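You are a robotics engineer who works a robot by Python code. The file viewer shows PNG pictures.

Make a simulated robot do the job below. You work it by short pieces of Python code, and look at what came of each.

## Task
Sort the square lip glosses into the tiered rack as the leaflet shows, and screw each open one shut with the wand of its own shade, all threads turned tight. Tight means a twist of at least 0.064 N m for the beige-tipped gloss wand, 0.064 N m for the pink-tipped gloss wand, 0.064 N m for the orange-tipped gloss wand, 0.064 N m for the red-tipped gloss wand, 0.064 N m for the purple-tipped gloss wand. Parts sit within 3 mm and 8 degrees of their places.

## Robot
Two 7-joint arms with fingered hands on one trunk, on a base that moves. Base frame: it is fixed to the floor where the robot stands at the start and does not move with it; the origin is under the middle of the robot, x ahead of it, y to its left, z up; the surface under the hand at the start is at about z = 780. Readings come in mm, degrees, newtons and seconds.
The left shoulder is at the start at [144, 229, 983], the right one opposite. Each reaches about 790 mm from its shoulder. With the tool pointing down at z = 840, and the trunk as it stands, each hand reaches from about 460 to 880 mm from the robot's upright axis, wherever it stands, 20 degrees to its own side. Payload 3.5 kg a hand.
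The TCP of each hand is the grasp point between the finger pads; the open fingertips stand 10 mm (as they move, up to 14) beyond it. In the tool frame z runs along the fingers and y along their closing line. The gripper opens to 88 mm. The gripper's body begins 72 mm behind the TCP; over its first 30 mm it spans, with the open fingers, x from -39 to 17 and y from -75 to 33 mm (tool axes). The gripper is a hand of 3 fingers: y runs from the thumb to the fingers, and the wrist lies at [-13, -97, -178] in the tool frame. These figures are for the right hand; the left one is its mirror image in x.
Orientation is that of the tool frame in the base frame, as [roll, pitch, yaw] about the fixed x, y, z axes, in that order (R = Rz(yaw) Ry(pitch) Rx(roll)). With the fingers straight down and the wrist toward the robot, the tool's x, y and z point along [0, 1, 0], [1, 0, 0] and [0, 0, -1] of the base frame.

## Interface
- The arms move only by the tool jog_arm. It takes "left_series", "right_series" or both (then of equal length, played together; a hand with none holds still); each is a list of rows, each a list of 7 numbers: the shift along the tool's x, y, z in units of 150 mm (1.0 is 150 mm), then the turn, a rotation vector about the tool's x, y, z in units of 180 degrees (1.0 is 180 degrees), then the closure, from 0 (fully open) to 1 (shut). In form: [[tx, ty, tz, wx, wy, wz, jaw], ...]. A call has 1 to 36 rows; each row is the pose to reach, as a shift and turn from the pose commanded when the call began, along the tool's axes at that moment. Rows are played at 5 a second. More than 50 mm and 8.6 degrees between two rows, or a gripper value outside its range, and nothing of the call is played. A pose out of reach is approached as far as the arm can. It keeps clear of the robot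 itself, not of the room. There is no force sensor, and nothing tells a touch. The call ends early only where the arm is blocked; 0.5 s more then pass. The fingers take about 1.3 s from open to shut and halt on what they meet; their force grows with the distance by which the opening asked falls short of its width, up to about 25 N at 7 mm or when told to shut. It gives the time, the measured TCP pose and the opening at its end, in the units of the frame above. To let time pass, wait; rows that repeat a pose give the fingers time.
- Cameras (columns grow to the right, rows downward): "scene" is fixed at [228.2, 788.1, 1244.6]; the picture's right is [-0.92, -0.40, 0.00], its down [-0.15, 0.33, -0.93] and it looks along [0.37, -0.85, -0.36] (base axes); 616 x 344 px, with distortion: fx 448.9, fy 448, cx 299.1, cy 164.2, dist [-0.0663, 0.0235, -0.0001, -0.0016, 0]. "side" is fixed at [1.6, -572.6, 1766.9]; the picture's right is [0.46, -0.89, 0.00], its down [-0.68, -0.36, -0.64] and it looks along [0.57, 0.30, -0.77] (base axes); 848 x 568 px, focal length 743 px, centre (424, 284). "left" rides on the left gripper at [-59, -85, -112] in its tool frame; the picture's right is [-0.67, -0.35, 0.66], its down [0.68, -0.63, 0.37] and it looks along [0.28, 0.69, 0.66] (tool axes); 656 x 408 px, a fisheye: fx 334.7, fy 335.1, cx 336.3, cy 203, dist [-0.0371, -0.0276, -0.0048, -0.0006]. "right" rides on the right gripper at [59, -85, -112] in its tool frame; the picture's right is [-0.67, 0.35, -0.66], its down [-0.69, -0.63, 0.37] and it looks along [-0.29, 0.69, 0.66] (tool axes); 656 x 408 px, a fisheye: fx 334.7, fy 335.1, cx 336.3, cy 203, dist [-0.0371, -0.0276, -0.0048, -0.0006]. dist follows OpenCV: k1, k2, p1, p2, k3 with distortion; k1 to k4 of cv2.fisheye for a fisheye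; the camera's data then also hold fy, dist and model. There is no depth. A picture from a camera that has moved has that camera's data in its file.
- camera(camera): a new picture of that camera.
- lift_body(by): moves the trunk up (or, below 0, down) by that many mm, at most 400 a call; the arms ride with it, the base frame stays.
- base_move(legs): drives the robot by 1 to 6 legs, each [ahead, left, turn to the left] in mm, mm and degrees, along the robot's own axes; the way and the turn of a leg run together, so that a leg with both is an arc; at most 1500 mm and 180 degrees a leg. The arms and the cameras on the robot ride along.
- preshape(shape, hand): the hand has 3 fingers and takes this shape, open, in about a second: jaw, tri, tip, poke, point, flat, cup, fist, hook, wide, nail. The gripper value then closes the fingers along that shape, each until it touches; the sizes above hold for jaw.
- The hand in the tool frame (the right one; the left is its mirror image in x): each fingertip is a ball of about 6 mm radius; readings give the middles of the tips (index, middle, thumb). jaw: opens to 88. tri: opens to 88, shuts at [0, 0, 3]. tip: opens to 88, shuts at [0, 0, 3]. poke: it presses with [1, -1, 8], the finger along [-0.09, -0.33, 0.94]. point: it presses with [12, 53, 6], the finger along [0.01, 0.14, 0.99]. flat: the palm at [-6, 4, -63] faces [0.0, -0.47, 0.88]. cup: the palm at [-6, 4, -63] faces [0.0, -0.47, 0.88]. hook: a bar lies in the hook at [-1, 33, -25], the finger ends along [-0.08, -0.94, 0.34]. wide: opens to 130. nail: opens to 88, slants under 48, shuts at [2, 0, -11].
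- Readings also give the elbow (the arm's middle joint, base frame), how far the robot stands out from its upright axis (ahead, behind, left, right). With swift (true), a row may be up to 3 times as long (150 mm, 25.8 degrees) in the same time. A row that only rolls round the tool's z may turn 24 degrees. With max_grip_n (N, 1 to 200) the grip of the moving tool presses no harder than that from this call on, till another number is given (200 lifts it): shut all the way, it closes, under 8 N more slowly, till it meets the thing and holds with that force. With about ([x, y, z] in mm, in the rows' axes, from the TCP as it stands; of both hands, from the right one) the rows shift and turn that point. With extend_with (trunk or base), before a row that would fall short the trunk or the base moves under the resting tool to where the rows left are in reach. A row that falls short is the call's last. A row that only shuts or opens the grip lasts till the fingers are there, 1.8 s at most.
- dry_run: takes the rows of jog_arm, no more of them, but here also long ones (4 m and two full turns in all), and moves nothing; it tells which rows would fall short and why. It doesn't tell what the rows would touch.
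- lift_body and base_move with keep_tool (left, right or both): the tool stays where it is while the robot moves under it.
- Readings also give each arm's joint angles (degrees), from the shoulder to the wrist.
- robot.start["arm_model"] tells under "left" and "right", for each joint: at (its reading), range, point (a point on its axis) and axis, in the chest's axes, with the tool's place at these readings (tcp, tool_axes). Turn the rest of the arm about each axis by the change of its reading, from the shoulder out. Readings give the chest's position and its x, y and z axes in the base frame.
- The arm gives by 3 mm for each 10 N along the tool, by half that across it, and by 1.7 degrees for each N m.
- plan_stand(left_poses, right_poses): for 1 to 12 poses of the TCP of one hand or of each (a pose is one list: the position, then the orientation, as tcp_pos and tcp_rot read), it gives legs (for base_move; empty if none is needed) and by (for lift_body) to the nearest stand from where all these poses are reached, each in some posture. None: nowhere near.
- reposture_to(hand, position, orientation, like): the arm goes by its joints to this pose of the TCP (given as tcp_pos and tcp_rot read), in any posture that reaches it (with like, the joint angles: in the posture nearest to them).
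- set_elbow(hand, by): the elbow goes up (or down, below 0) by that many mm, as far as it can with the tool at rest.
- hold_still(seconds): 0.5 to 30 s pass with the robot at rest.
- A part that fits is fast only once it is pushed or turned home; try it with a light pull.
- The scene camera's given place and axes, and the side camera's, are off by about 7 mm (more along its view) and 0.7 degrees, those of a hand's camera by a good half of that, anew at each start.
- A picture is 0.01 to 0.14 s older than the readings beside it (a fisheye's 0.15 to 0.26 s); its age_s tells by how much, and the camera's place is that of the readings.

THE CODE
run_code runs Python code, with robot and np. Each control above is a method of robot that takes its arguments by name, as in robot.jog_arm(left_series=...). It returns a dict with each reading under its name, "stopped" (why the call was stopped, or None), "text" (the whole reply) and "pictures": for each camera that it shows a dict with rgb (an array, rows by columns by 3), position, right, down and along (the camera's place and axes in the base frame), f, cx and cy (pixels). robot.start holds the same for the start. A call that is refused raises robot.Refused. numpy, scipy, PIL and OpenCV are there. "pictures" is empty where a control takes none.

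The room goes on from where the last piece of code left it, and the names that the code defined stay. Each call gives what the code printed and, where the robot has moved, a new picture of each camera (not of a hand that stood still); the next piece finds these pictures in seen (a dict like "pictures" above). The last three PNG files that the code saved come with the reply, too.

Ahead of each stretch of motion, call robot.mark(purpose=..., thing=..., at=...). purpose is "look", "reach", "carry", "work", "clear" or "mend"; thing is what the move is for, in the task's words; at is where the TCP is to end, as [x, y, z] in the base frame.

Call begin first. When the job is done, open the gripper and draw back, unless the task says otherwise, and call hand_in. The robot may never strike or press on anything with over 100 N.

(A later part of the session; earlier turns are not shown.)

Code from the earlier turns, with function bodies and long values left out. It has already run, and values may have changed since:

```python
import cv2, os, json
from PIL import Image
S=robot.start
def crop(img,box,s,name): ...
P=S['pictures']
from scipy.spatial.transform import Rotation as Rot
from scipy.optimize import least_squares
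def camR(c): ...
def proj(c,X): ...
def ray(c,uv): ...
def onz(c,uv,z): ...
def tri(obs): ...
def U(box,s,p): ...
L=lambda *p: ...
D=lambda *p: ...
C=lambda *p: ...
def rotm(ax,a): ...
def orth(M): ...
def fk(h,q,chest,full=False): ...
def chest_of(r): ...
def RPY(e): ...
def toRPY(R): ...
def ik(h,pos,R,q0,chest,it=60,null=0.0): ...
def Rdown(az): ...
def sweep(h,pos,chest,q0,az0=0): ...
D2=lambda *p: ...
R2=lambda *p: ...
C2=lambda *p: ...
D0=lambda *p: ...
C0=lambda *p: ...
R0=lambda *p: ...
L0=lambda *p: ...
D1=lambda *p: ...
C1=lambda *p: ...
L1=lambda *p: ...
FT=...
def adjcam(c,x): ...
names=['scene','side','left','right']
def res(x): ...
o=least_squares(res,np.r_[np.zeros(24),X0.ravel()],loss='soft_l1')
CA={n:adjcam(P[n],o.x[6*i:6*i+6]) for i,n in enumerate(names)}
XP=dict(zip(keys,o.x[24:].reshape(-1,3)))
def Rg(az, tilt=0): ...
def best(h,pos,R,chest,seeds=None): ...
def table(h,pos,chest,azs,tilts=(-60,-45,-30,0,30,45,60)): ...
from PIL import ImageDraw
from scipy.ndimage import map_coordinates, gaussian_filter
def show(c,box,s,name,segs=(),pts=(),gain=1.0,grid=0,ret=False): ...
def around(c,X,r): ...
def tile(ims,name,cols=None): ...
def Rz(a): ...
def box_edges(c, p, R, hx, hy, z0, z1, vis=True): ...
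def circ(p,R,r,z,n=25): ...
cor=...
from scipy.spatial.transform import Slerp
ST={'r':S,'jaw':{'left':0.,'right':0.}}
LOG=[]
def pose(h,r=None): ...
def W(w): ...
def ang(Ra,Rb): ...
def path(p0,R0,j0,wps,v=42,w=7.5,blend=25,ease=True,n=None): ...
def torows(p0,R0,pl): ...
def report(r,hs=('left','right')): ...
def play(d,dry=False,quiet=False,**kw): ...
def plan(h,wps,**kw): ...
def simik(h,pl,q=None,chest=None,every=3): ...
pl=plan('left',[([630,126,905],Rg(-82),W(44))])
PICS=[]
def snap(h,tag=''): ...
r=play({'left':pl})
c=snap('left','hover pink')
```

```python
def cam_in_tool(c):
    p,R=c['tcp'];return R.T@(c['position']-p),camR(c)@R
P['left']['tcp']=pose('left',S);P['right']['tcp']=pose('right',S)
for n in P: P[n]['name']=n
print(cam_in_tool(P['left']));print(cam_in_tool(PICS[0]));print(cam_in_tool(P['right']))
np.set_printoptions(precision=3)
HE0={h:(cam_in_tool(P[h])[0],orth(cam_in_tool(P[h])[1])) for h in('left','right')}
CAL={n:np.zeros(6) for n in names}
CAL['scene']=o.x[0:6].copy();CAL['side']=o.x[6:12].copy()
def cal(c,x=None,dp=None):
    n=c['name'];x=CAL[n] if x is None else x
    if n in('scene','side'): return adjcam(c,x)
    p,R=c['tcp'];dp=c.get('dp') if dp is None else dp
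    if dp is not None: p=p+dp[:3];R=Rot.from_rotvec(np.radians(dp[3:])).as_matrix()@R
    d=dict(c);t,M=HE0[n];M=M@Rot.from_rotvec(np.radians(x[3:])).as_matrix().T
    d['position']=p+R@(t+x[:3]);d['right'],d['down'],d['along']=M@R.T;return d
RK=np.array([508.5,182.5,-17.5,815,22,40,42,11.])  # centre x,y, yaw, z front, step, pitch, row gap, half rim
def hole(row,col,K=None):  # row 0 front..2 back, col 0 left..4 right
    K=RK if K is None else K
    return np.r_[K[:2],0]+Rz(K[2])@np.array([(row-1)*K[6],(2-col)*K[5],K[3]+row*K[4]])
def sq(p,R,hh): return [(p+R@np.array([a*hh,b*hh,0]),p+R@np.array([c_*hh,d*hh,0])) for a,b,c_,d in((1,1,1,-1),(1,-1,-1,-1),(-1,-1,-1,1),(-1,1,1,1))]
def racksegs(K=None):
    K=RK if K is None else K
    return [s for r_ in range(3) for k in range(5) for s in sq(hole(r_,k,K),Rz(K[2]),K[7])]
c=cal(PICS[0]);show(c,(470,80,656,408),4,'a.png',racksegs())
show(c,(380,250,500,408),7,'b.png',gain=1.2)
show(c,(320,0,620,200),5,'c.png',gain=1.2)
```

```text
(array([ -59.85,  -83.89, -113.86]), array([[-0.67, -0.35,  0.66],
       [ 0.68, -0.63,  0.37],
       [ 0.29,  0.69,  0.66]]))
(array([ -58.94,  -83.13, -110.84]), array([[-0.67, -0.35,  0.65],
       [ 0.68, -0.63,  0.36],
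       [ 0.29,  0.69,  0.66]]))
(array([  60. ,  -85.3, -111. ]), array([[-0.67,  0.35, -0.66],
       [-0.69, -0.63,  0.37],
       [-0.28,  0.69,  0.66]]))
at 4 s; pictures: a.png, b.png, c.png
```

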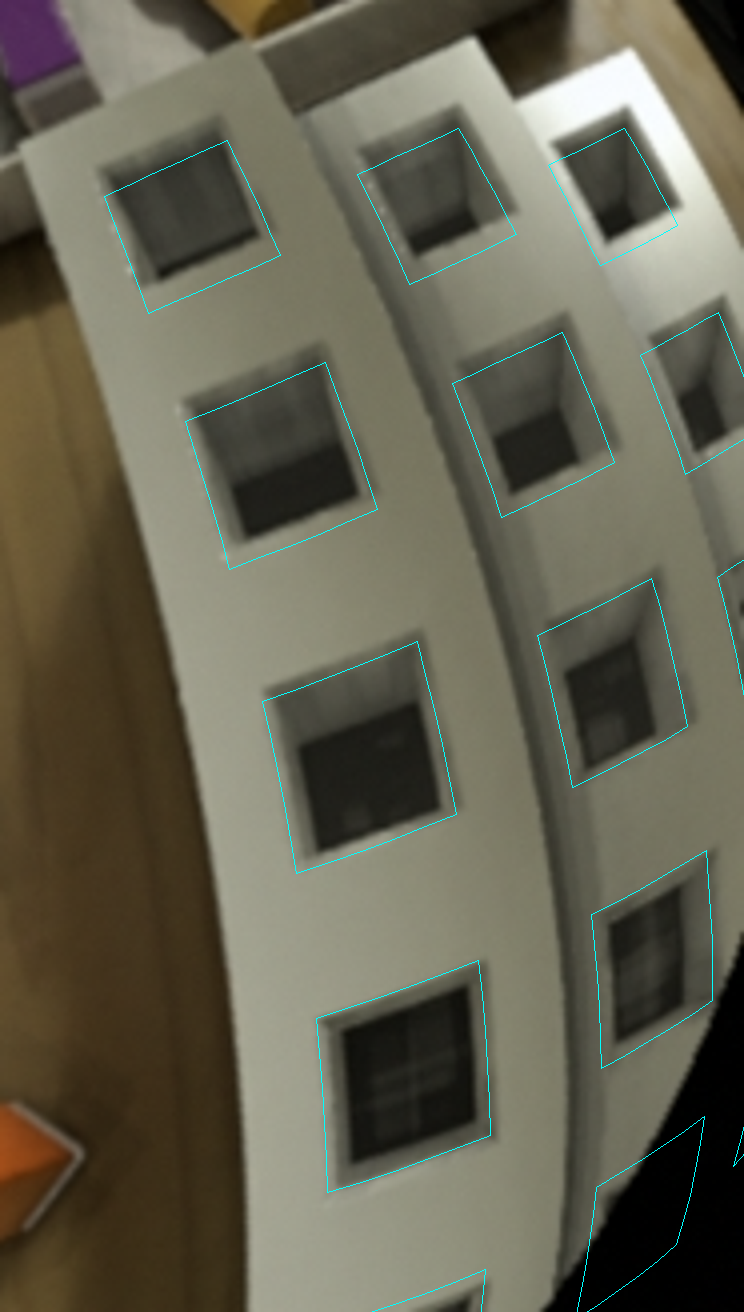

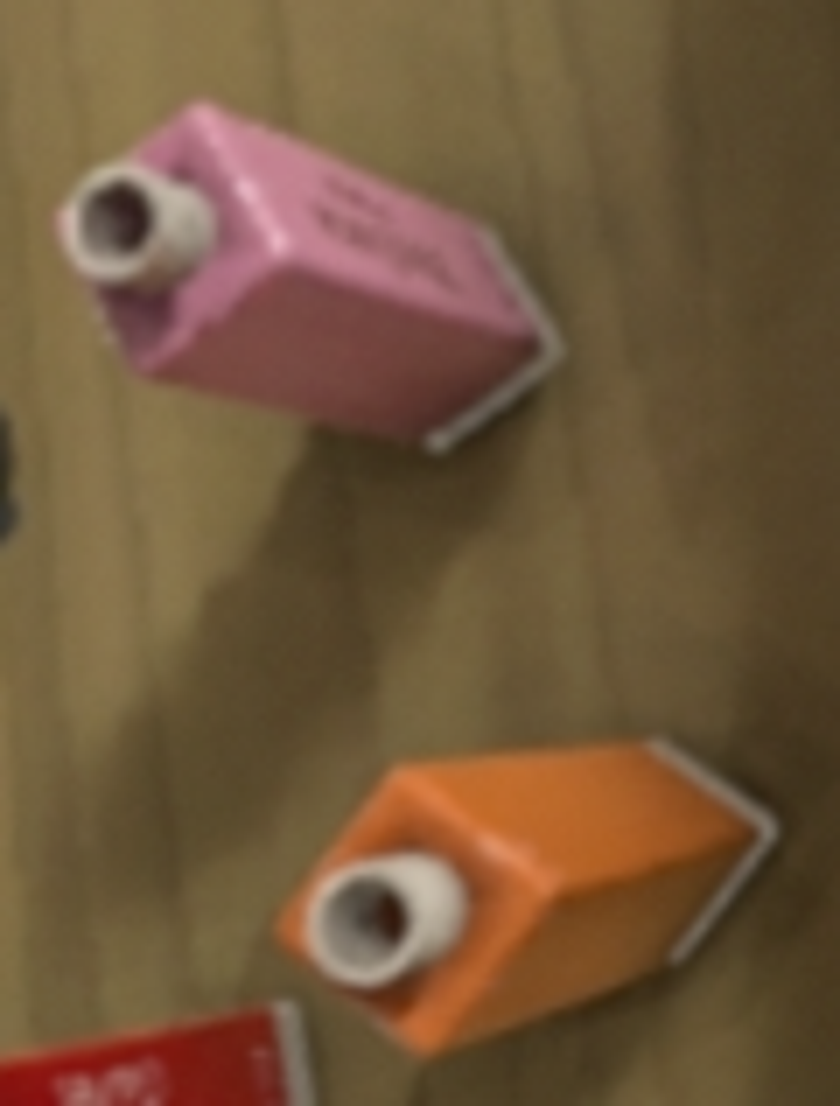

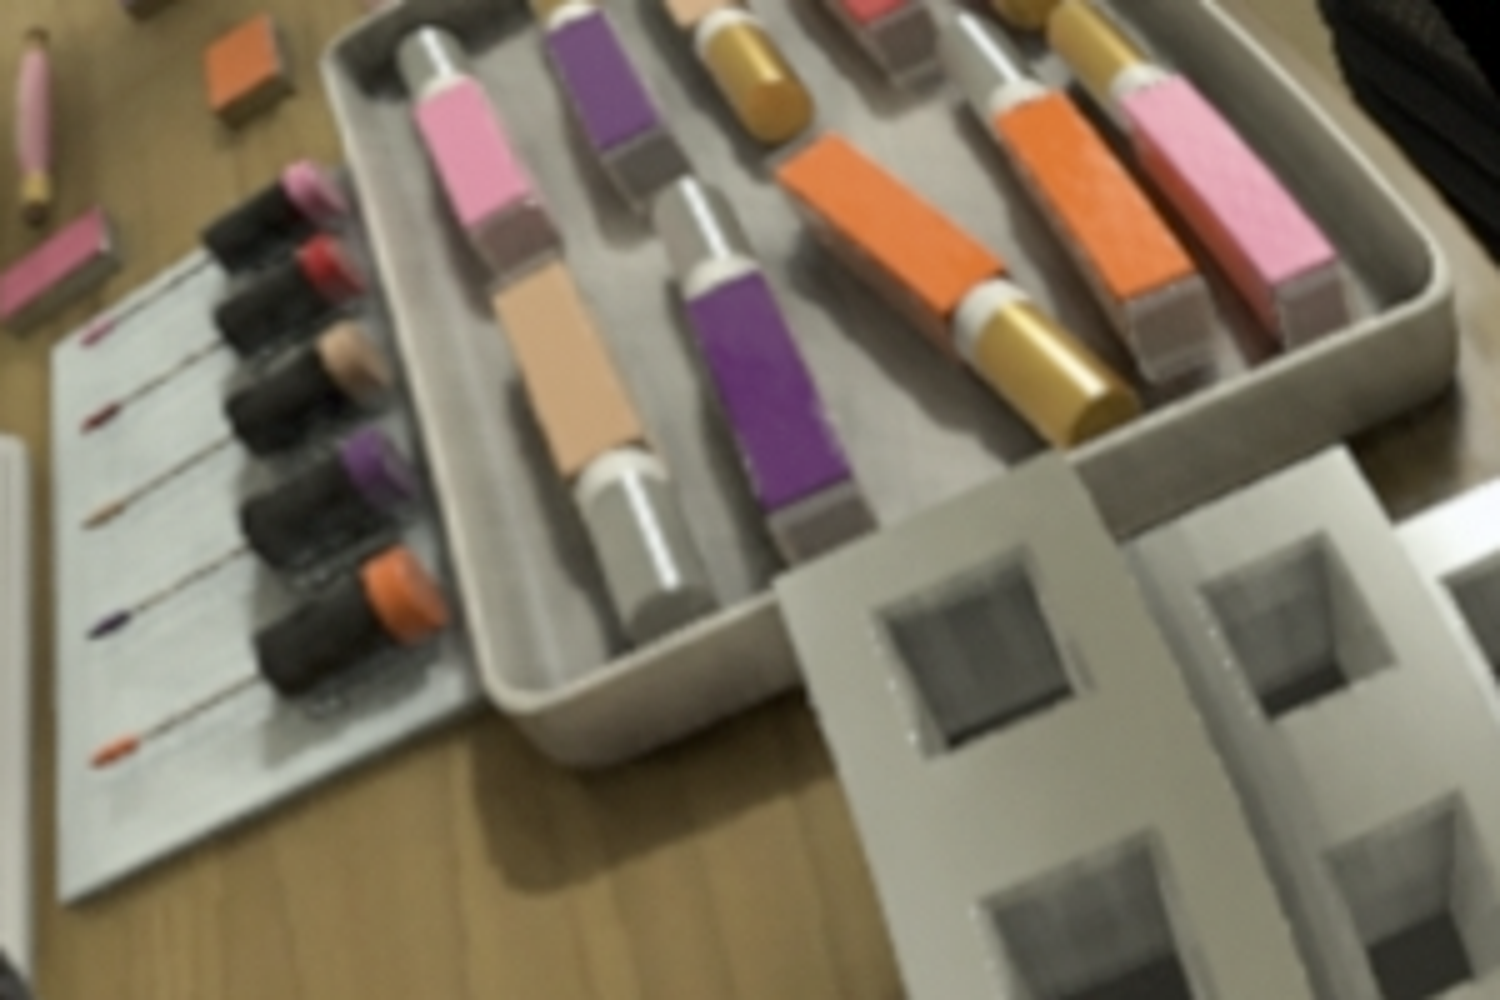

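```python
np.set_printoptions(precision=4)
c=snap('right');print(c['position'],P['right']['position']);print(camR(c));print(camR(P['right']));print(cam_in_tool(c))
c=snap('left');print(c['position'],PICS[0]['position'],c['tcp'][0],c['age_s'])
print(camR(c)@c['tcp'][1]);print(camR(P['left'])@P['left']['tcp'][1])
print(seen['left']['position'],seen['left']['age_s'])
np.set_printoptions(precision=2)
for r_ in(S,ST['r']):
    for h in('left','right'):
        p,R=fk(h,r_[h+'_joint angles'],chest_of(r_));print(h,p,toRPY(R),p-pose(h,r_)[0])
```

```text
[ 291.3 -356.9 1252. ] [ 291.4 -357.2 1252. ]
[[ 0.3501 -0.6697  0.655 ]
 [-0.6288 -0.6863 -0.3655]
 [ 0.6942 -0.284  -0.6613]]
[[ 0.3495 -0.6692  0.6559]
 [-0.6284 -0.6866 -0.3656]
 [ 0.6949 -0.2844 -0.6605]]
(array([  60.0938,  -85.2   , -110.9953]), array([[-0.6686,  0.3501, -0.6562],
       [-0.6869, -0.6288,  0.3643],
       [-0.2852,  0.6942,  0.6608]]))
[ 557.7  203.  1018.3] [ 557.7  203.  1018.3] [628.3 128.7 908. ] 0.192
[[-0.6705 -0.3491  0.6546]
 [ 0.6846 -0.6312  0.3646]
 [ 0.286   0.6927  0.6621]]
[[-0.6716 -0.3464  0.655 ]
 [ 0.6836 -0.6309  0.3672]
 [ 0.2861  0.6944  0.6603]]
[ 557.7  203.  1018.3] 0.192
left [ 462.64  -17.96 1101.28] [179.78   0.    90.07] [-4.76  2.14  4.18]
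right [ 372.02 -414.98 1145.06] [179.8    0.05  89.91] [-4.68  2.22  4.06]
left [625.39 130.46 909.86] [179.78  -0.22   8.44] [-2.91  1.76  1.86]
right [ 372.24 -413.68 1144.2 ] [179.85   0.05  89.96] [-4.26  3.12  3.3 ]
at 4 s; pictures: none, as the robot has not moved
```

```python
PICS[:]=PICS[:1]
def cal(c,x=None,dp=None):
    n=c['name'];x=CAL[n] if x is None else x
    if n in('scene','side'): return adjcam(c,x)
    dp=c.get('dp',np.zeros(6)) if dp is None else dp
    M0=orth(camR(c));R=M0.T@HE0[n][1]   # tool axes implied by the camera
    d=dict(c);d['position']=c['position']+R@x[:3]+dp[:3]
    Q=Rot.from_rotvec(np.radians(R@x[3:]+dp[3:])).as_matrix()
    d['right'],d['down'],d['along']=M0@Q.T;return d
H1=lambda *p:(PICS[0],U((470,80),4,p));H2=lambda *p:(PICS[0],U((380,250),7,p));H3=lambda *p:(PICS[0],U((320,0),5,p))
FT['pinktop'].append(H2(115,223));FT['ortop'].append(H2(365,924));FT['wandOtip'].append(H3(114,751));FT['wandPtip'].append(H3(108,625));FT['wandBtip'].append(H3(104,514));FT['napk'].append(H3(60,897));FT['orpan'].append(H3(243,64))
FT['lf_p5'].append((PICS[0],U((0,0),2,(591,201))));FT['lf_g5'].append((PICS[0],U((0,0),2,(522,188))));FT['lf_pk'].append((PICS[0],U((0,0),2,(585,277))))
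RO=[] # rack observations: pic, uv, row, col, (a,b) corner signs
for k in('f5','f4','f1','m1','m5','b1','b5'):
    for c,uv in FT.pop(k): RO.append((c,uv,'fmb'.index(k[0]),int(k[1])-1,(0,0)))
for k,cs in {'b5':[(97,170),(222,117),(270,230),(143,290)],'b4':[(178,402),(322,343),(378,495),(228,556)],'b3':[(262,691),(419,631),(458,809),(297,866)],'b2':[(320,1018),(483,959),(494,1134),(331,1190)],'m5':[(355,150),(460,104),(517,210),(411,258)],'m4':[(452,365),(567,313),(618,447),(505,503)],'f5':[(551,143),(627,107),(682,208),(604,245)]}.items():
    for p,ab in zip(cs,[(1,-1),(-1,-1),(-1,1),(1,1)]): RO.append((*H1(*p),'fmb'.index(k[0]),int(k[1])-1,ab))
EO=[] # edge observations: pic, uv, normal, rack point (row,col,a,b)
def rpt(row,col,ab,K): return hole(row,col,K)+Rz(K[2])@np.array([ab[0]*K[7],ab[1]*K[7],0])
def rpts(A,K):
    A=np.asarray(A,float)
    return np.r_[K[:2],0]+np.c_[(A[:,0]-1)*K[6]+A[:,2]*K[7],(2-A[:,1])*K[5]+A[:,3]*K[7],K[3]+A[:,0]*K[4]]@Rz(K[2]).T
def BA(sp=0.8,sr=0.1,verbose=True):
    global RK
    keys=list(FT);pics={}
    for k in keys:
        for c,uv in FT[k]: pics[id(c)]=c
    for ob in RO+EO: pics[id(ob[0])]=ob[0]
    pl_=list(pics.values());hp=[c for c in pl_ if c['name'] in('left','right')];hi={id(c):i for i,c in enumerate(hp)}
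    G={}
    for c in pl_:
        f=[(j,uv) for j,k in enumerate(keys) for cc,uv in FT[k] if cc is c];ro=[ob for ob in RO if ob[0] is c];eo=[ob for ob in EO if ob[0] is c]
        G[id(c)]=(np.array([a for a,b in f],int),np.array([b for a,b in f]),np.array([[ob[2],ob[3],*ob[4]] for ob in ro]),np.array([ob[1] for ob in ro]),np.array([ob[3] for ob in eo]),np.array([ob[1] for ob in eo]),np.array([ob[2] for ob in eo]))
    nh=len(hp)
    x0=np.r_[np.concatenate([CAL[n] for n in names]),RK,np.concatenate([c.get('dp',np.zeros(6)) for c in hp]),np.concatenate([XP[k] if k in XP else tri([(cal(c),uv) for c,uv in FT[k]])[0] for k in keys])]
    def res(x):
        K=x[24:32];dps=x[32:32+6*nh].reshape(-1,6);X=x[32+6*nh:].reshape(-1,3);r=[]
        for c in pl_:
            i=names.index(c['name']);cc=cal(c,x[6*i:6*i+6],dps[hi[id(c)]] if id(c) in hi else None)
            j,uv,A,uv2,A3,uv3,n3=G[id(c)]
            if len(j): r.append(((proj(cc,X[j])-uv)/0.5).ravel())
            if len(A): r.append(((proj(cc,rpts(A,K))-uv2)/0.5).ravel())
            if len(A3): r.append(((proj(cc,rpts(A3,K))-uv3)*n3).sum(1)/0.5)
        for i in range(4):
            s=1 if i<2 else .55;r+=[x[6*i:6*i+3]/(4.5*s),x[6*i+3:6*i+6]/(.4*s)]
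        r+=[dps[:,:3].ravel()/sp,dps[:,3:].ravel()/sr]
        return np.concatenate(r)
    o=least_squares(res,x0,loss='soft_l1',max_nfev=30);x=o.x
    for i,n in enumerate(names): CAL[n]=x[6*i:6*i+6]
    RK=x[24:32]
    for c,d in zip(hp,x[32:32+6*nh].reshape(-1,6)): c['dp']=d
    XP.update(zip(keys,x[32+6*nh:].reshape(-1,3)))
    if verbose:
        print('rms',np.sqrt((o.fun**2).mean()));print(x[:24].reshape(4,6));print('RK',RK)
        for c in hp: print(c['name'],c.get('tag'),c['dp'],cam_in_tool(c)[0])
BA()
for k in('pinktop','ortop','redtop','purtop','beitop','napk','rackcorner','wandOtip'): print(k,XP[k])
c=cal(PICS[0])
for lab,pp,z in(('pink foot',[(490,232),(566,350),(435,454)],781),('pink top',[(203,100),(287,252),(143,378),(55,222)],846),('or foot',[(657,738),(780,828),(677,964)],781),('or top',[(398,765),(556,888),(425,1058),(275,930)],846)):
    X=onz(c,[H2(*p)[1] for p in pp],z);d=np.diff(X,axis=0)
    print(lab,'len',np.linalg.norm(d,axis=1),'ang',np.degrees(np.arctan2(d[:,1],d[:,0])),'ctr',(X[0]+X[2])/2)
show(c,(470,80,656,408),4,'a.png',racksegs())
```

```text
rms 0.6288904585168732
[[ 0.38  1.8   1.12  0.48  0.06 -0.25]
 [-1.32  1.82  3.49 -0.1  -0.01  0.18]
 [-0.54  0.88  2.67  0.57 -0.08 -0.04]
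 [ 0.31  0.46 -0.67 -0.1   0.02 -0.06]]
RK [508.09 183.2  -17.61 814.3   21.93  40.02  42.24  10.86]
left None [-0.02 -0.04 -0.49 -0.02  0.03 -0.02] [ -59.85  -83.89 -113.86]
left hover pink [-0.   -0.1   0.24  0.01 -0.    0.02] [ -58.94  -83.13 -110.84]
right None [ 0.05  0.03  0.07  0.   -0.02  0.01] [  60.   -85.3 -111. ]
pinktop [630.64 123.78 852.74]
ortop [632.18 186.6  853.08]
redtop [686.14 190.38 853.85]
purtop [ 676.8  -620.78  856.25]
beitop [ 654.89 -676.45  852.03]
napk [686.3  -53.33 784.4 ]
rackcorner [418.38 103.8  782.01]
wandOtip [656.48 -67.58 793.9 ]
pink foot len [16.59 18.28] ang [97.26  7.98] ctr [630.01 125.24 781.  ]
pink top len [16.35 16.54 17.36] ang [ 95.19  10.43 -81.9 ] ctr [629.29 124.82 846.  ]
or foot len [17.52 17.48] ang [118.35  29.34] ctr [631.18 187.38 781.  ]
or top len [17.18 17.12 17.4 ] ang [118.92  30.43 -61.59] ctr [631.41 186.82 846.  ]
at 4 s; pictures: a.png
```

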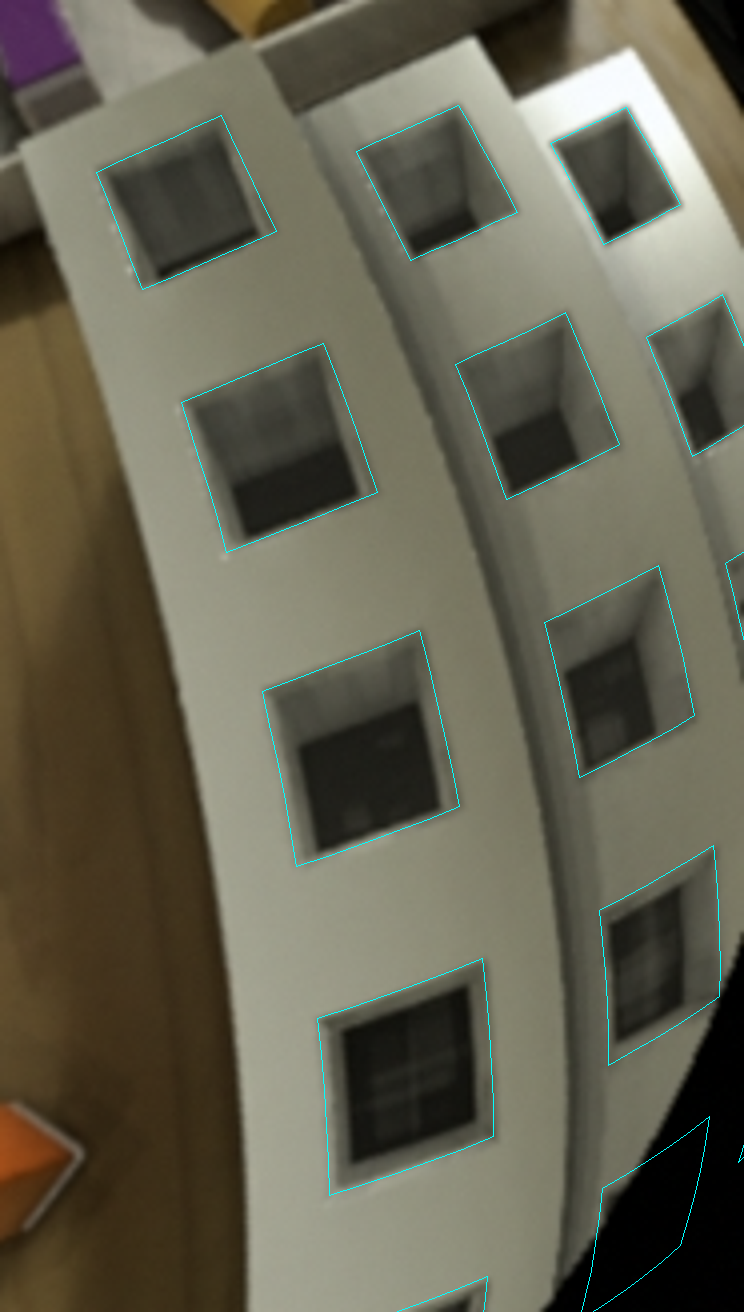

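```python
def balls(c,tips,p,R,r=6):
    out=[]
    for t in tips:
        X=p+R@np.array(t);d=X-c['position'];d/=np.linalg.norm(d);a=np.cross(d,[0.3,0.2,1]);a/=np.linalg.norm(a);out.append(circ(X,np.c_[a,np.cross(d,a),d],r,0))
    return out
def tcp_cam(c,nom=True): # TCP implied by the camera's given place and the nominal mount
    n=c['name'];R=orth(camR(c)).T@HE0[n][1];return c['position']-R@np.array([-59 if n=='left' else 59,-85,-112.]),R
c=cal(PICS[0])
a=show(c,(280,180,420,350),6,'a.png',balls(c,PICS[0]['tips'],*PICS[0]['tcp']),gain=1.6,ret=True)
b=show(c,(280,180,420,350),6,'a.png',balls(c,PICS[0]['tips'],*tcp_cam(PICS[0])),gain=1.6,ret=True)
tile([a,b],'a.png')
ims=[]
for dep in(20,24,28):
    ims.append(show(c,(500,150,620,310),5,'',[s for k in(2,3) for s in sq(hole(2,k)-[0,0,dep],Rz(RK[2]),9)]+[s for k in(2,3) for s in sq(hole(1,k)-[0,0,dep],Rz(RK[2]),9)],gain=1.6,ret=True))
tile(ims,'b.png')
```

```text
at 4 s; pictures: a.png, b.png
```

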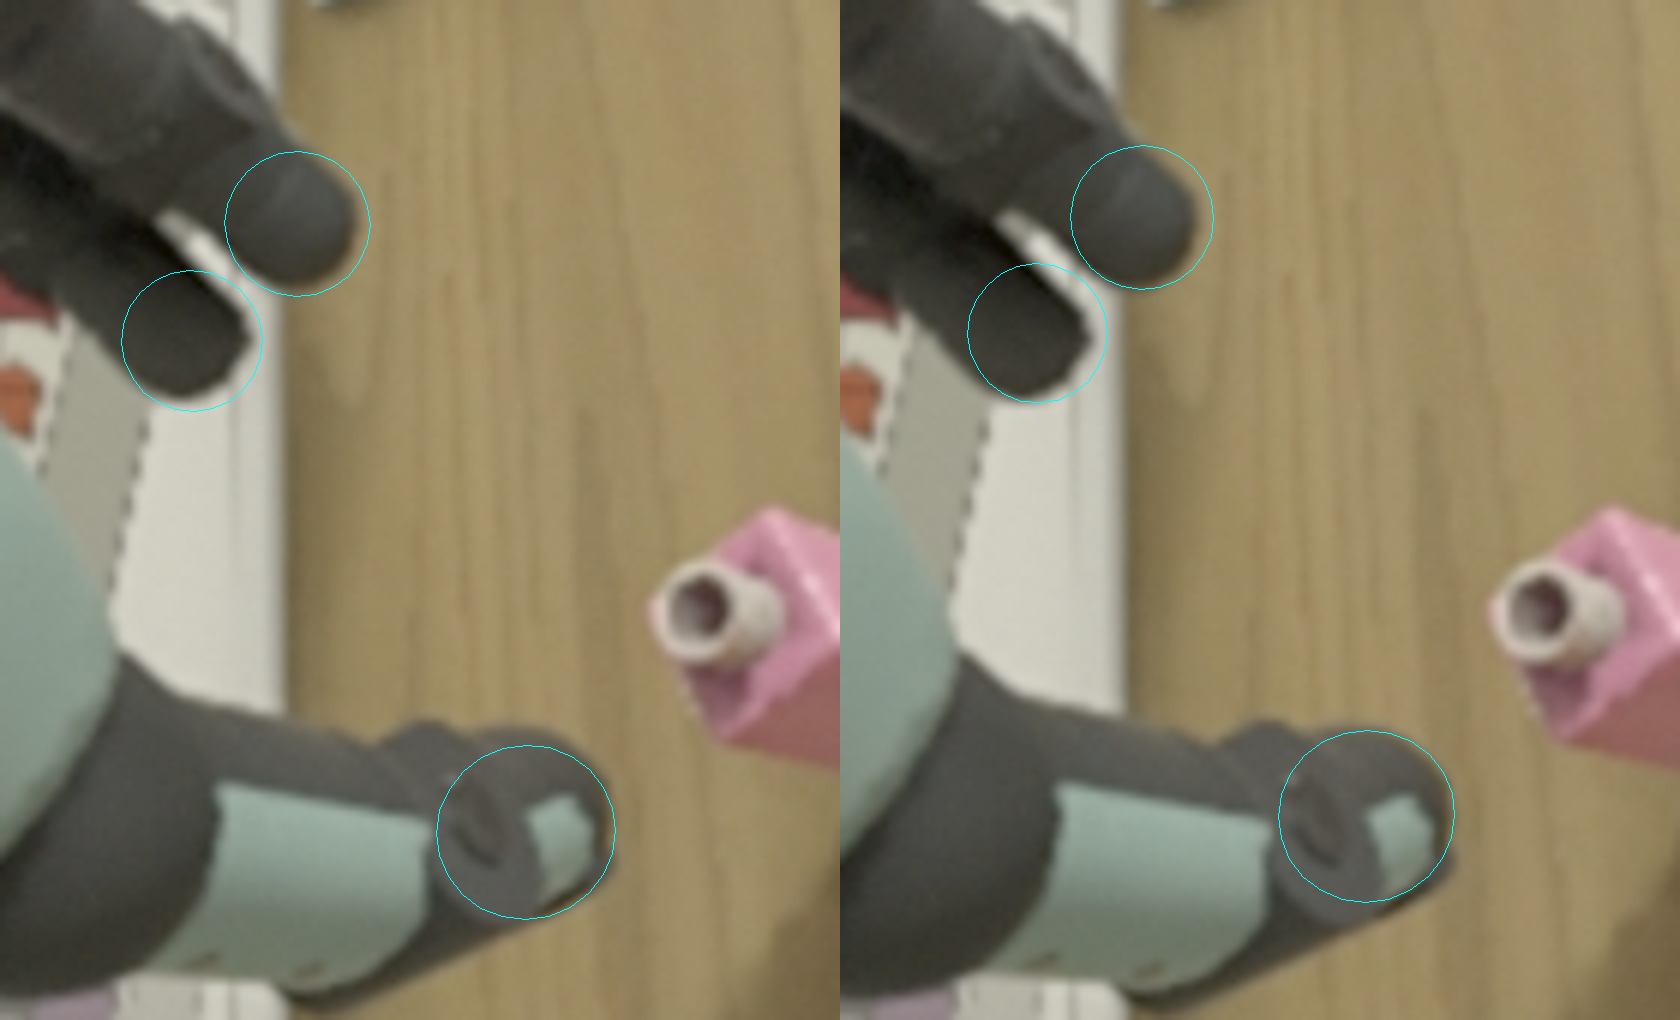

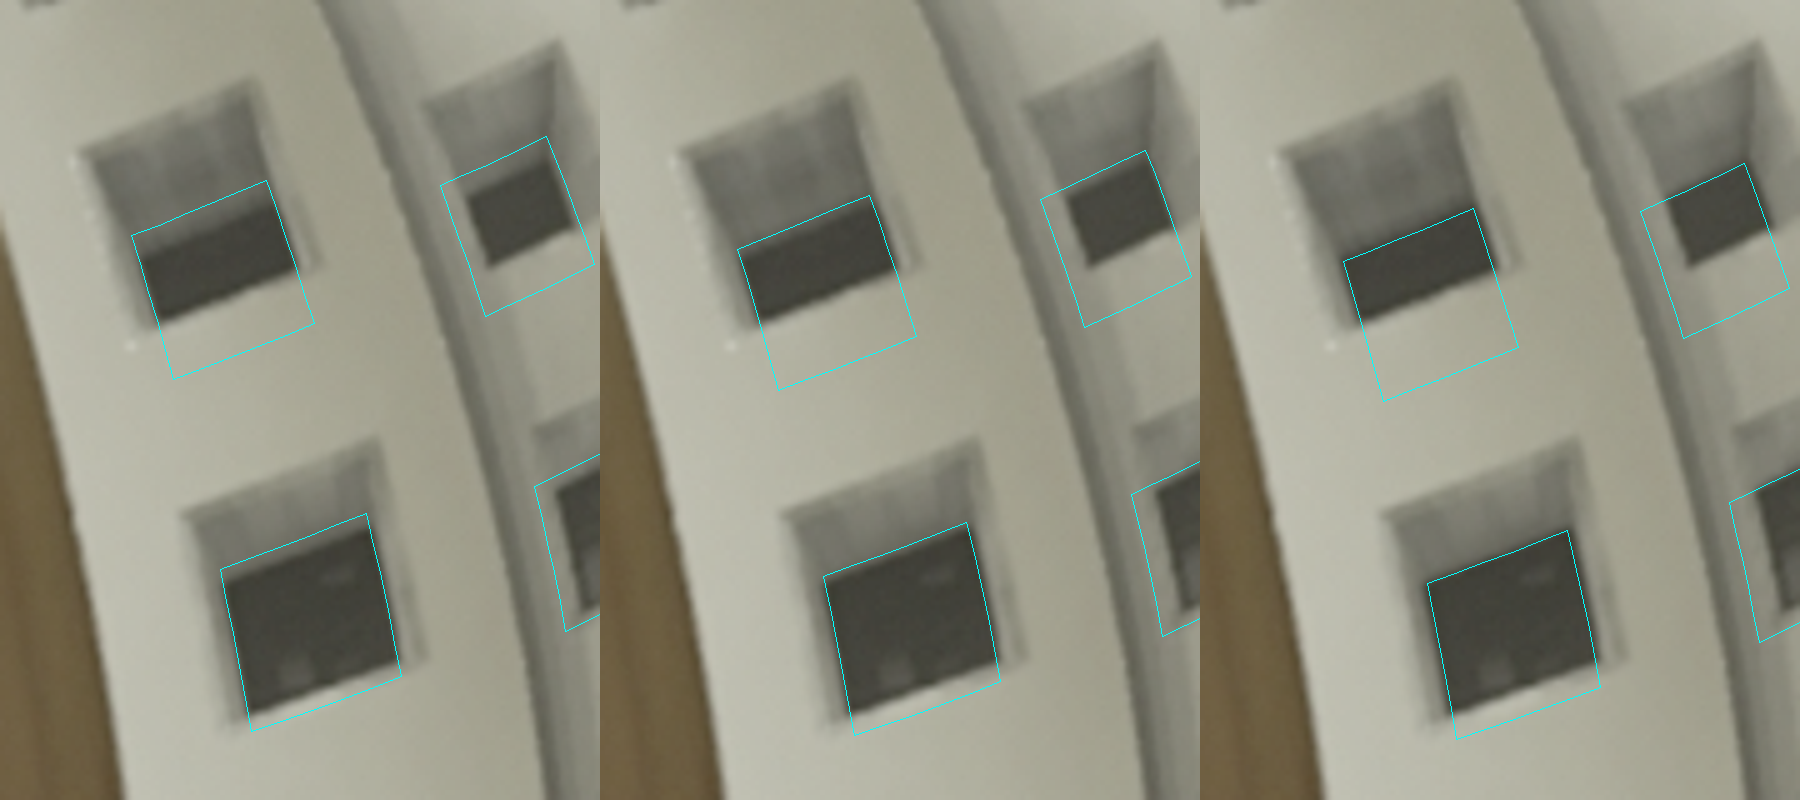

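```python
def rect(c,o,ex,ey,xr,yr,s,grid=10,gain=1.3):
    xs=np.arange(xr[0],xr[1],1/s);ys=np.arange(yr[0],yr[1],1/s);gx,gy=np.meshgrid(xs,ys)
    X=o+gx.reshape(-1,1)*ex+gy.reshape(-1,1)*ey;uv=proj(c,X).astype(np.float32)
    im=cv2.remap(c['rgb'],uv[:,0].reshape(gx.shape),uv[:,1].reshape(gx.shape),cv2.INTER_CUBIC)
    im=Image.fromarray(np.clip(255*(im/255.)**(1/gain),0,255).astype(np.uint8));d=ImageDraw.Draw(im,'RGBA')
    if grid:
        for x in range(int(np.ceil(xr[0]/grid))*grid,int(xr[1]),grid): d.line([(x-xr[0])*s,0,(x-xr[0])*s,im.height],fill=(0,255,255,130 if x==0 else 60));d.text(((x-xr[0])*s+2,2),str(x),fill=(255,255,0))
        for y in range(int(np.ceil(yr[0]/grid))*grid,int(yr[1]),grid): d.line([0,(y-yr[0])*s,im.width,(y-yr[0])*s],fill=(0,255,255,130 if y==0 else 60));d.text((2,(y-yr[0])*s+2),str(y),fill=(255,255,0))
    return im
p,R=PICS[0]['tcp']
sd=snap('side');sd=cal(sd);PICS.pop()
a=rect(c,p+R@[-3,0,0],R[:,1],R[:,2],(-80,80),(-100,30),5,gain=1.6)
b=rect(sd,p+R@[-3,0,0],R[:,1],R[:,2],(-80,80),(-100,30),5,gain=1.6)
tile([a,b],'a.png');show(sd,(110,70,280,270),6,'b.png')
```

```text
at 4 s; pictures: a.png, b.png
```

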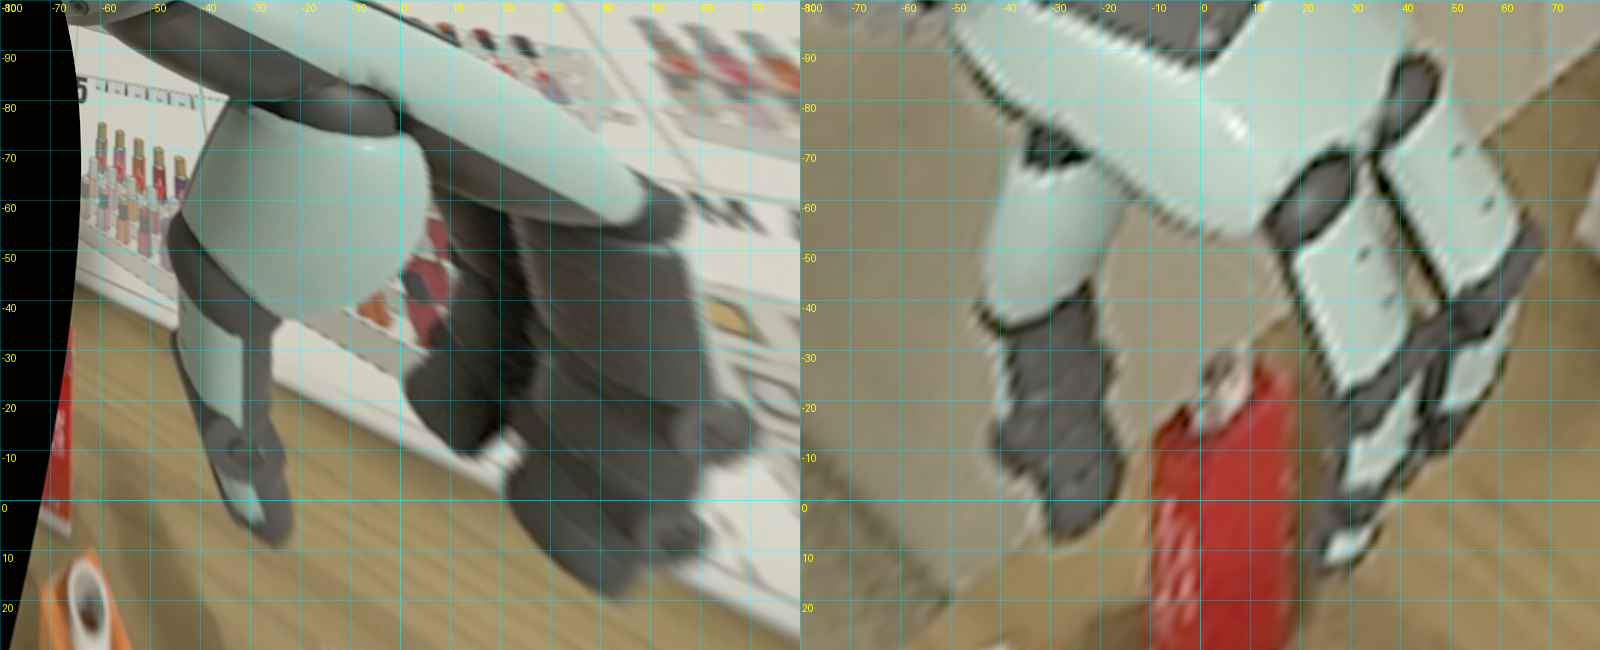

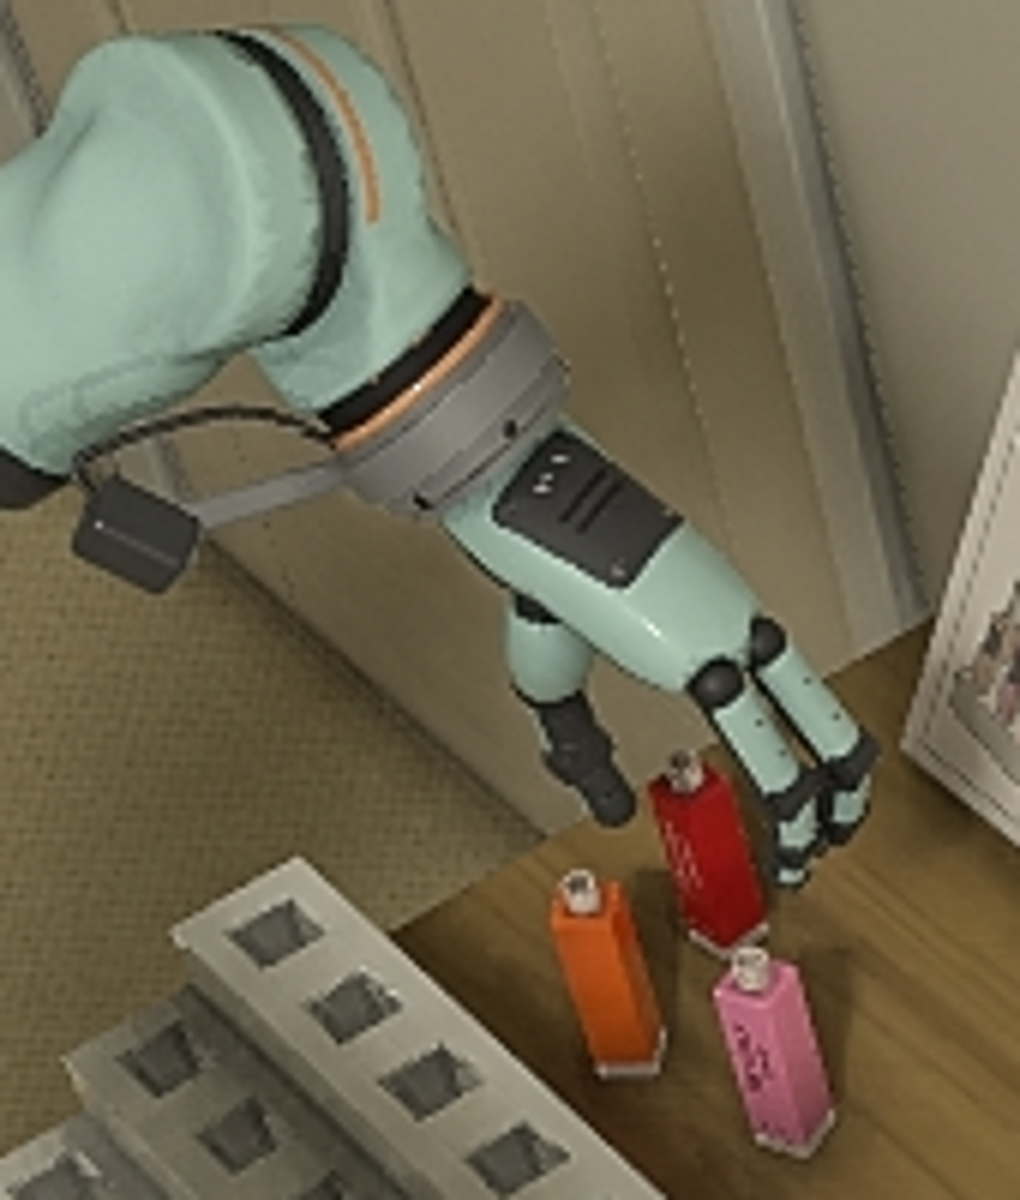

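```python
HW=8.6;BH=62.5;NH=72;ZT=781
def bottle_segs(c,p,R,neck=True):
    s=box_edges(c,p,R,HW,HW,0,BH)
    if neck: s+=[circ(p,R,4.8,NH)]
    return s
Rk=Rg(-82);B=np.array([630,124.7,ZT])
tg=B+[0,0,57]-Rk[:,0]*2
r=play({'left':plan('left',[(tg+[0,0,35],Rk,W(38)),(tg,Rk,W(32),22)])})
c=snap('left','at pink');print(cam_in_tool(c)[0],tcp_cam(c)[0]-tg);cc=cal(c)
show(cc,(280,170,480,370),5,'a.png',bottle_segs(cc,B,Rz(8))+balls(cc,c['tips'],*c['tcp']),gain=1.4)
```

```text
left [627.6, 123.8, 837.1] [-179.5, 0.3, 7.8] w 32.2 q [89.9, 54.6, -42.0, 82.9, 129.9, -95.8, -7.7] elb [408.5, 387.5, 929.6]
t 5.2 stopped None
  miss left [-0.42 -0.62 -0.9 ] 0.62 rows 4
[ -59.58  -84.66 -111.56] [-0.7  -1.25 -1.05]
at 5 s; pictures: scene, left, side, a.png
```

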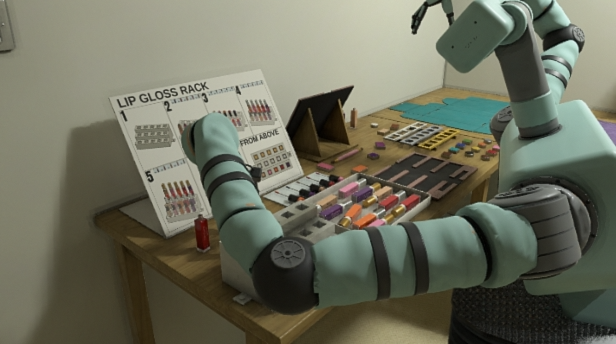

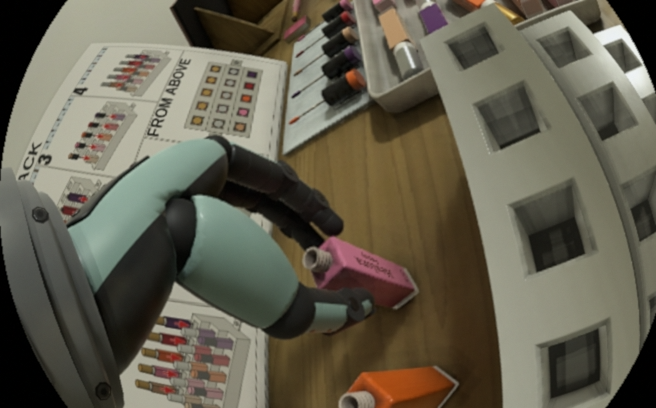

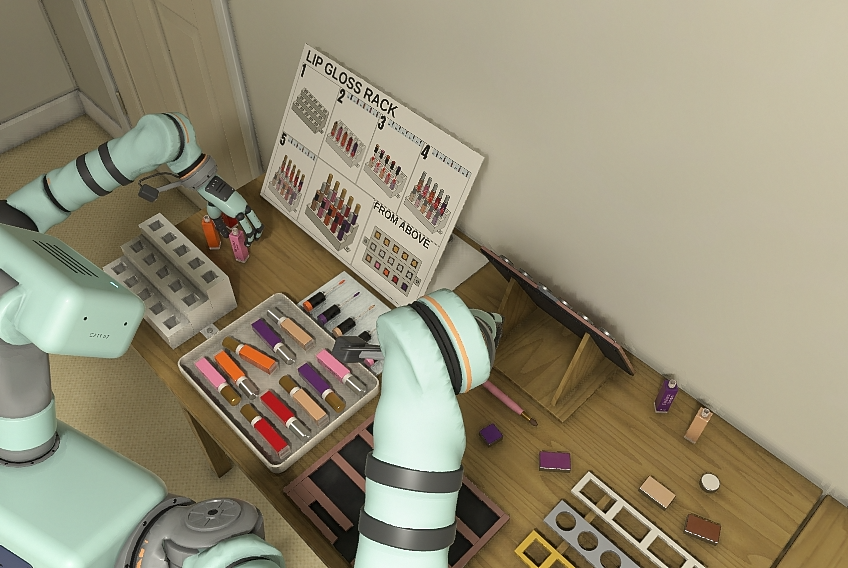

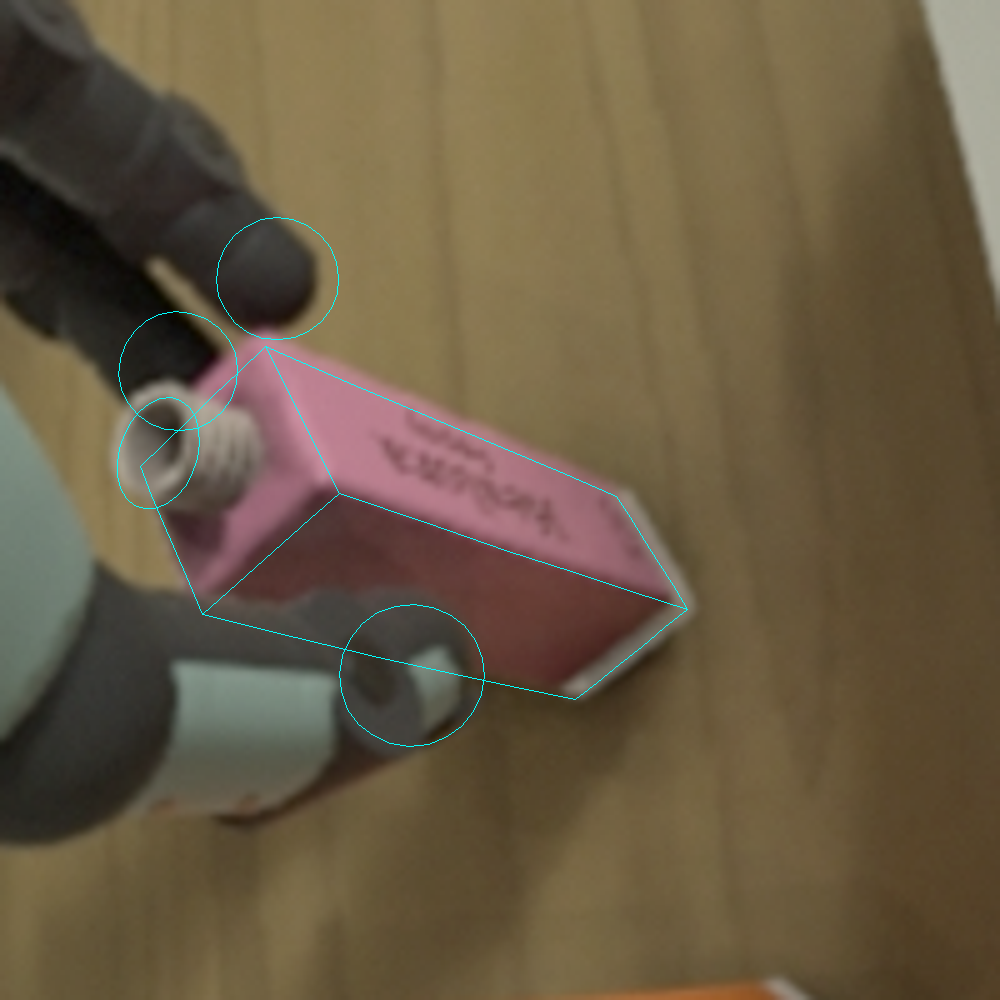

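```python
def prof(c,uv,nrm,tan,r,half,col=False):
    img=c['rgb'].astype(float) if col else c['rgb'].astype(float).mean(2,keepdims=True)
    ts=np.arange(-r,r+.01,.25);ls=np.linspace(-half,half,max(3,int(2*half)+1))
    Q=uv+ts[:,None,None]*nrm+ls[None,:,None]*tan
    return ts,np.stack([map_coordinates(img[...,k],[Q[...,1],Q[...,0]],order=1,mode='nearest').mean(1) for k in range(img.shape[2])],1)
def inpic(c,uv,m=4):
    H,Wd=c['rgb'].shape[:2]
    return m<uv[0]<Wd-m and m<uv[1]<H-m and (c.get('model')!='fisheye' or np.hypot(uv[0]-c['cx'],uv[1]-c['cy'])<335)
def rack_edges(c,cc,r=4,skip=()):
    out=[];g=dict(c);g['rgb']=c['rgb'];gray=c['rgb'].astype(float).mean(2)
    for row in range(3):
        for col in range(5):
            if (row,col) in skip: continue
            for (a,b),(ta,tb) in(((1,0),(0,1)),((-1,0),(0,1)),((0,1),(1,0)),((0,-1),(1,0))):
                A=np.array([row,col,a,b],float)
                uv,u1,uo=proj(cc,rpts([A,A+[0,0,ta*.6,tb*.6],A+[0,0,a*.3,b*.3]],RK))
                if not(inpic(c,uv,6) and inpic(c,uo,6)): continue
                tan=u1-uv;half=np.linalg.norm(tan);tan/=half;n=np.array([-tan[1],tan[0]]);n*=np.sign(n@(uo-uv))
                if abs(n@(uo-uv))<2.0: continue
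                ts=np.arange(-r-1,r+1.01,.25);ls=np.linspace(-half,half,9);Q=uv+ts[:,None,None]*n+ls[None,:,None]*tan
                V=map_coordinates(gray,[Q[...,1],Q[...,0]],order=1,mode='nearest');pr=V.mean(1)
                px=c['rgb'][int(round(np.clip(uv[1]+n[1]*r,0,gray.shape[0]-1))),int(round(np.clip(uv[0]+n[0]*r,0,gray.shape[1]-1)))].astype(float)
                if pr[-1]<70 or V[-1].std()>0.07*pr[-1] or (px.max()-px.min())>0.25*px.max() or px[1]>px[0]*1.1: continue
                gr=gaussian_filter(np.gradient(pr),1.5)*4
                pk=[i for i in range(3,len(ts)-3) if gr[i]>=gr[i-1] and gr[i]>gr[i+1] and gr[i]>max(0.045*pr[-1],0.33*gr.max())]
                if not pk: continue
                i=pk[-1];t=ts[i]+.25*.5*(gr[i-1]-gr[i+1])/(gr[i-1]-2*gr[i]+gr[i+1])
                out.append((c,uv+t*n,n,A))
    return out
def locate(c,skip=(),sp=1.5,sr=0.4,rs=(6,3,2),verbose=True):
    dp=np.zeros(6)
    for r in rs:
        E=rack_edges(c,cal(c,dp=dp),r,skip)
        if len(E)<4: print('few edges',len(E));break
        uv=np.array([e[1] for e in E]);n=np.array([e[2] for e in E]);X=rpts([e[3] for e in E],RK)
        f=lambda x:np.r_[((proj(cal(c,dp=x),X)-uv)*n).sum(1)/0.4,x[:3]/sp,x[3:]/sr]
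        o=least_squares(f,dp,loss='cauchy');dp=o.x
    else:
        ok=np.abs(o.fun[:len(E)])<3;c['E']=[e for e,k in zip(E,ok) if k]
        if verbose: print('locate',c.get('tag'),'n',len(E),'in',ok.sum(),'rms px',round(0.4*np.sqrt((o.fun[:len(E)][ok]**2).mean()),2),'dp',dp)
    c['dp']=dp;return cal(c)
for c in PICS: cc=locate(c)
show(cc,(400,0,656,408),3,'a.png',racksegs())
RO[:]=[ob for ob in RO if ob[0] is not PICS[0]]
EO[:]=[e for c in PICS for e in c['E']]
H4=lambda *p:(PICS[1],U((280,170),5,p))
FT['pinktop'].append(H4(156,437))
BA();print(XP['pinktop'])
```

```text
locate hover pink n 35 in 35 rms px 0.44 dp [1.23 0.06 0.32 0.01 0.11 0.03]
locate at pink n 24 in 18 rms px 0.37 dp [ 0.85  0.51 -0.72 -0.32 -0.14  0.01]
rms 0.5653391825714164
[[-0.28  1.67  0.78  0.46 -0.   -0.21]
 [-1.51  2.69  3.09 -0.13 -0.07  0.22]
 [ 0.45  0.37  2.98  0.42 -0.16 -0.06]
 [ 0.73  0.67 -0.99 -0.14  0.04 -0.08]]
RK [508.06 183.41 -17.6  814.61  21.95  39.97  42.14  10.76]
left None [-0.13 -0.04 -0.34 -0.02  0.05 -0.01] [ -59.85  -83.89 -113.86]
left hover pink [-0.14 -0.06  0.04 -0.    0.01 -0.02] [ -58.94  -83.13 -110.84]
left at pink [ 0.26 -0.09  0.07 -0.   -0.    0.05] [ -59.58  -84.66 -111.56]
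right None [ 0.07  0.07  0.1   0.01 -0.02  0.01] [  60.   -85.3 -111. ]
[630.55 124.09 853.4 ]
at 5 s; pictures: a.png
```

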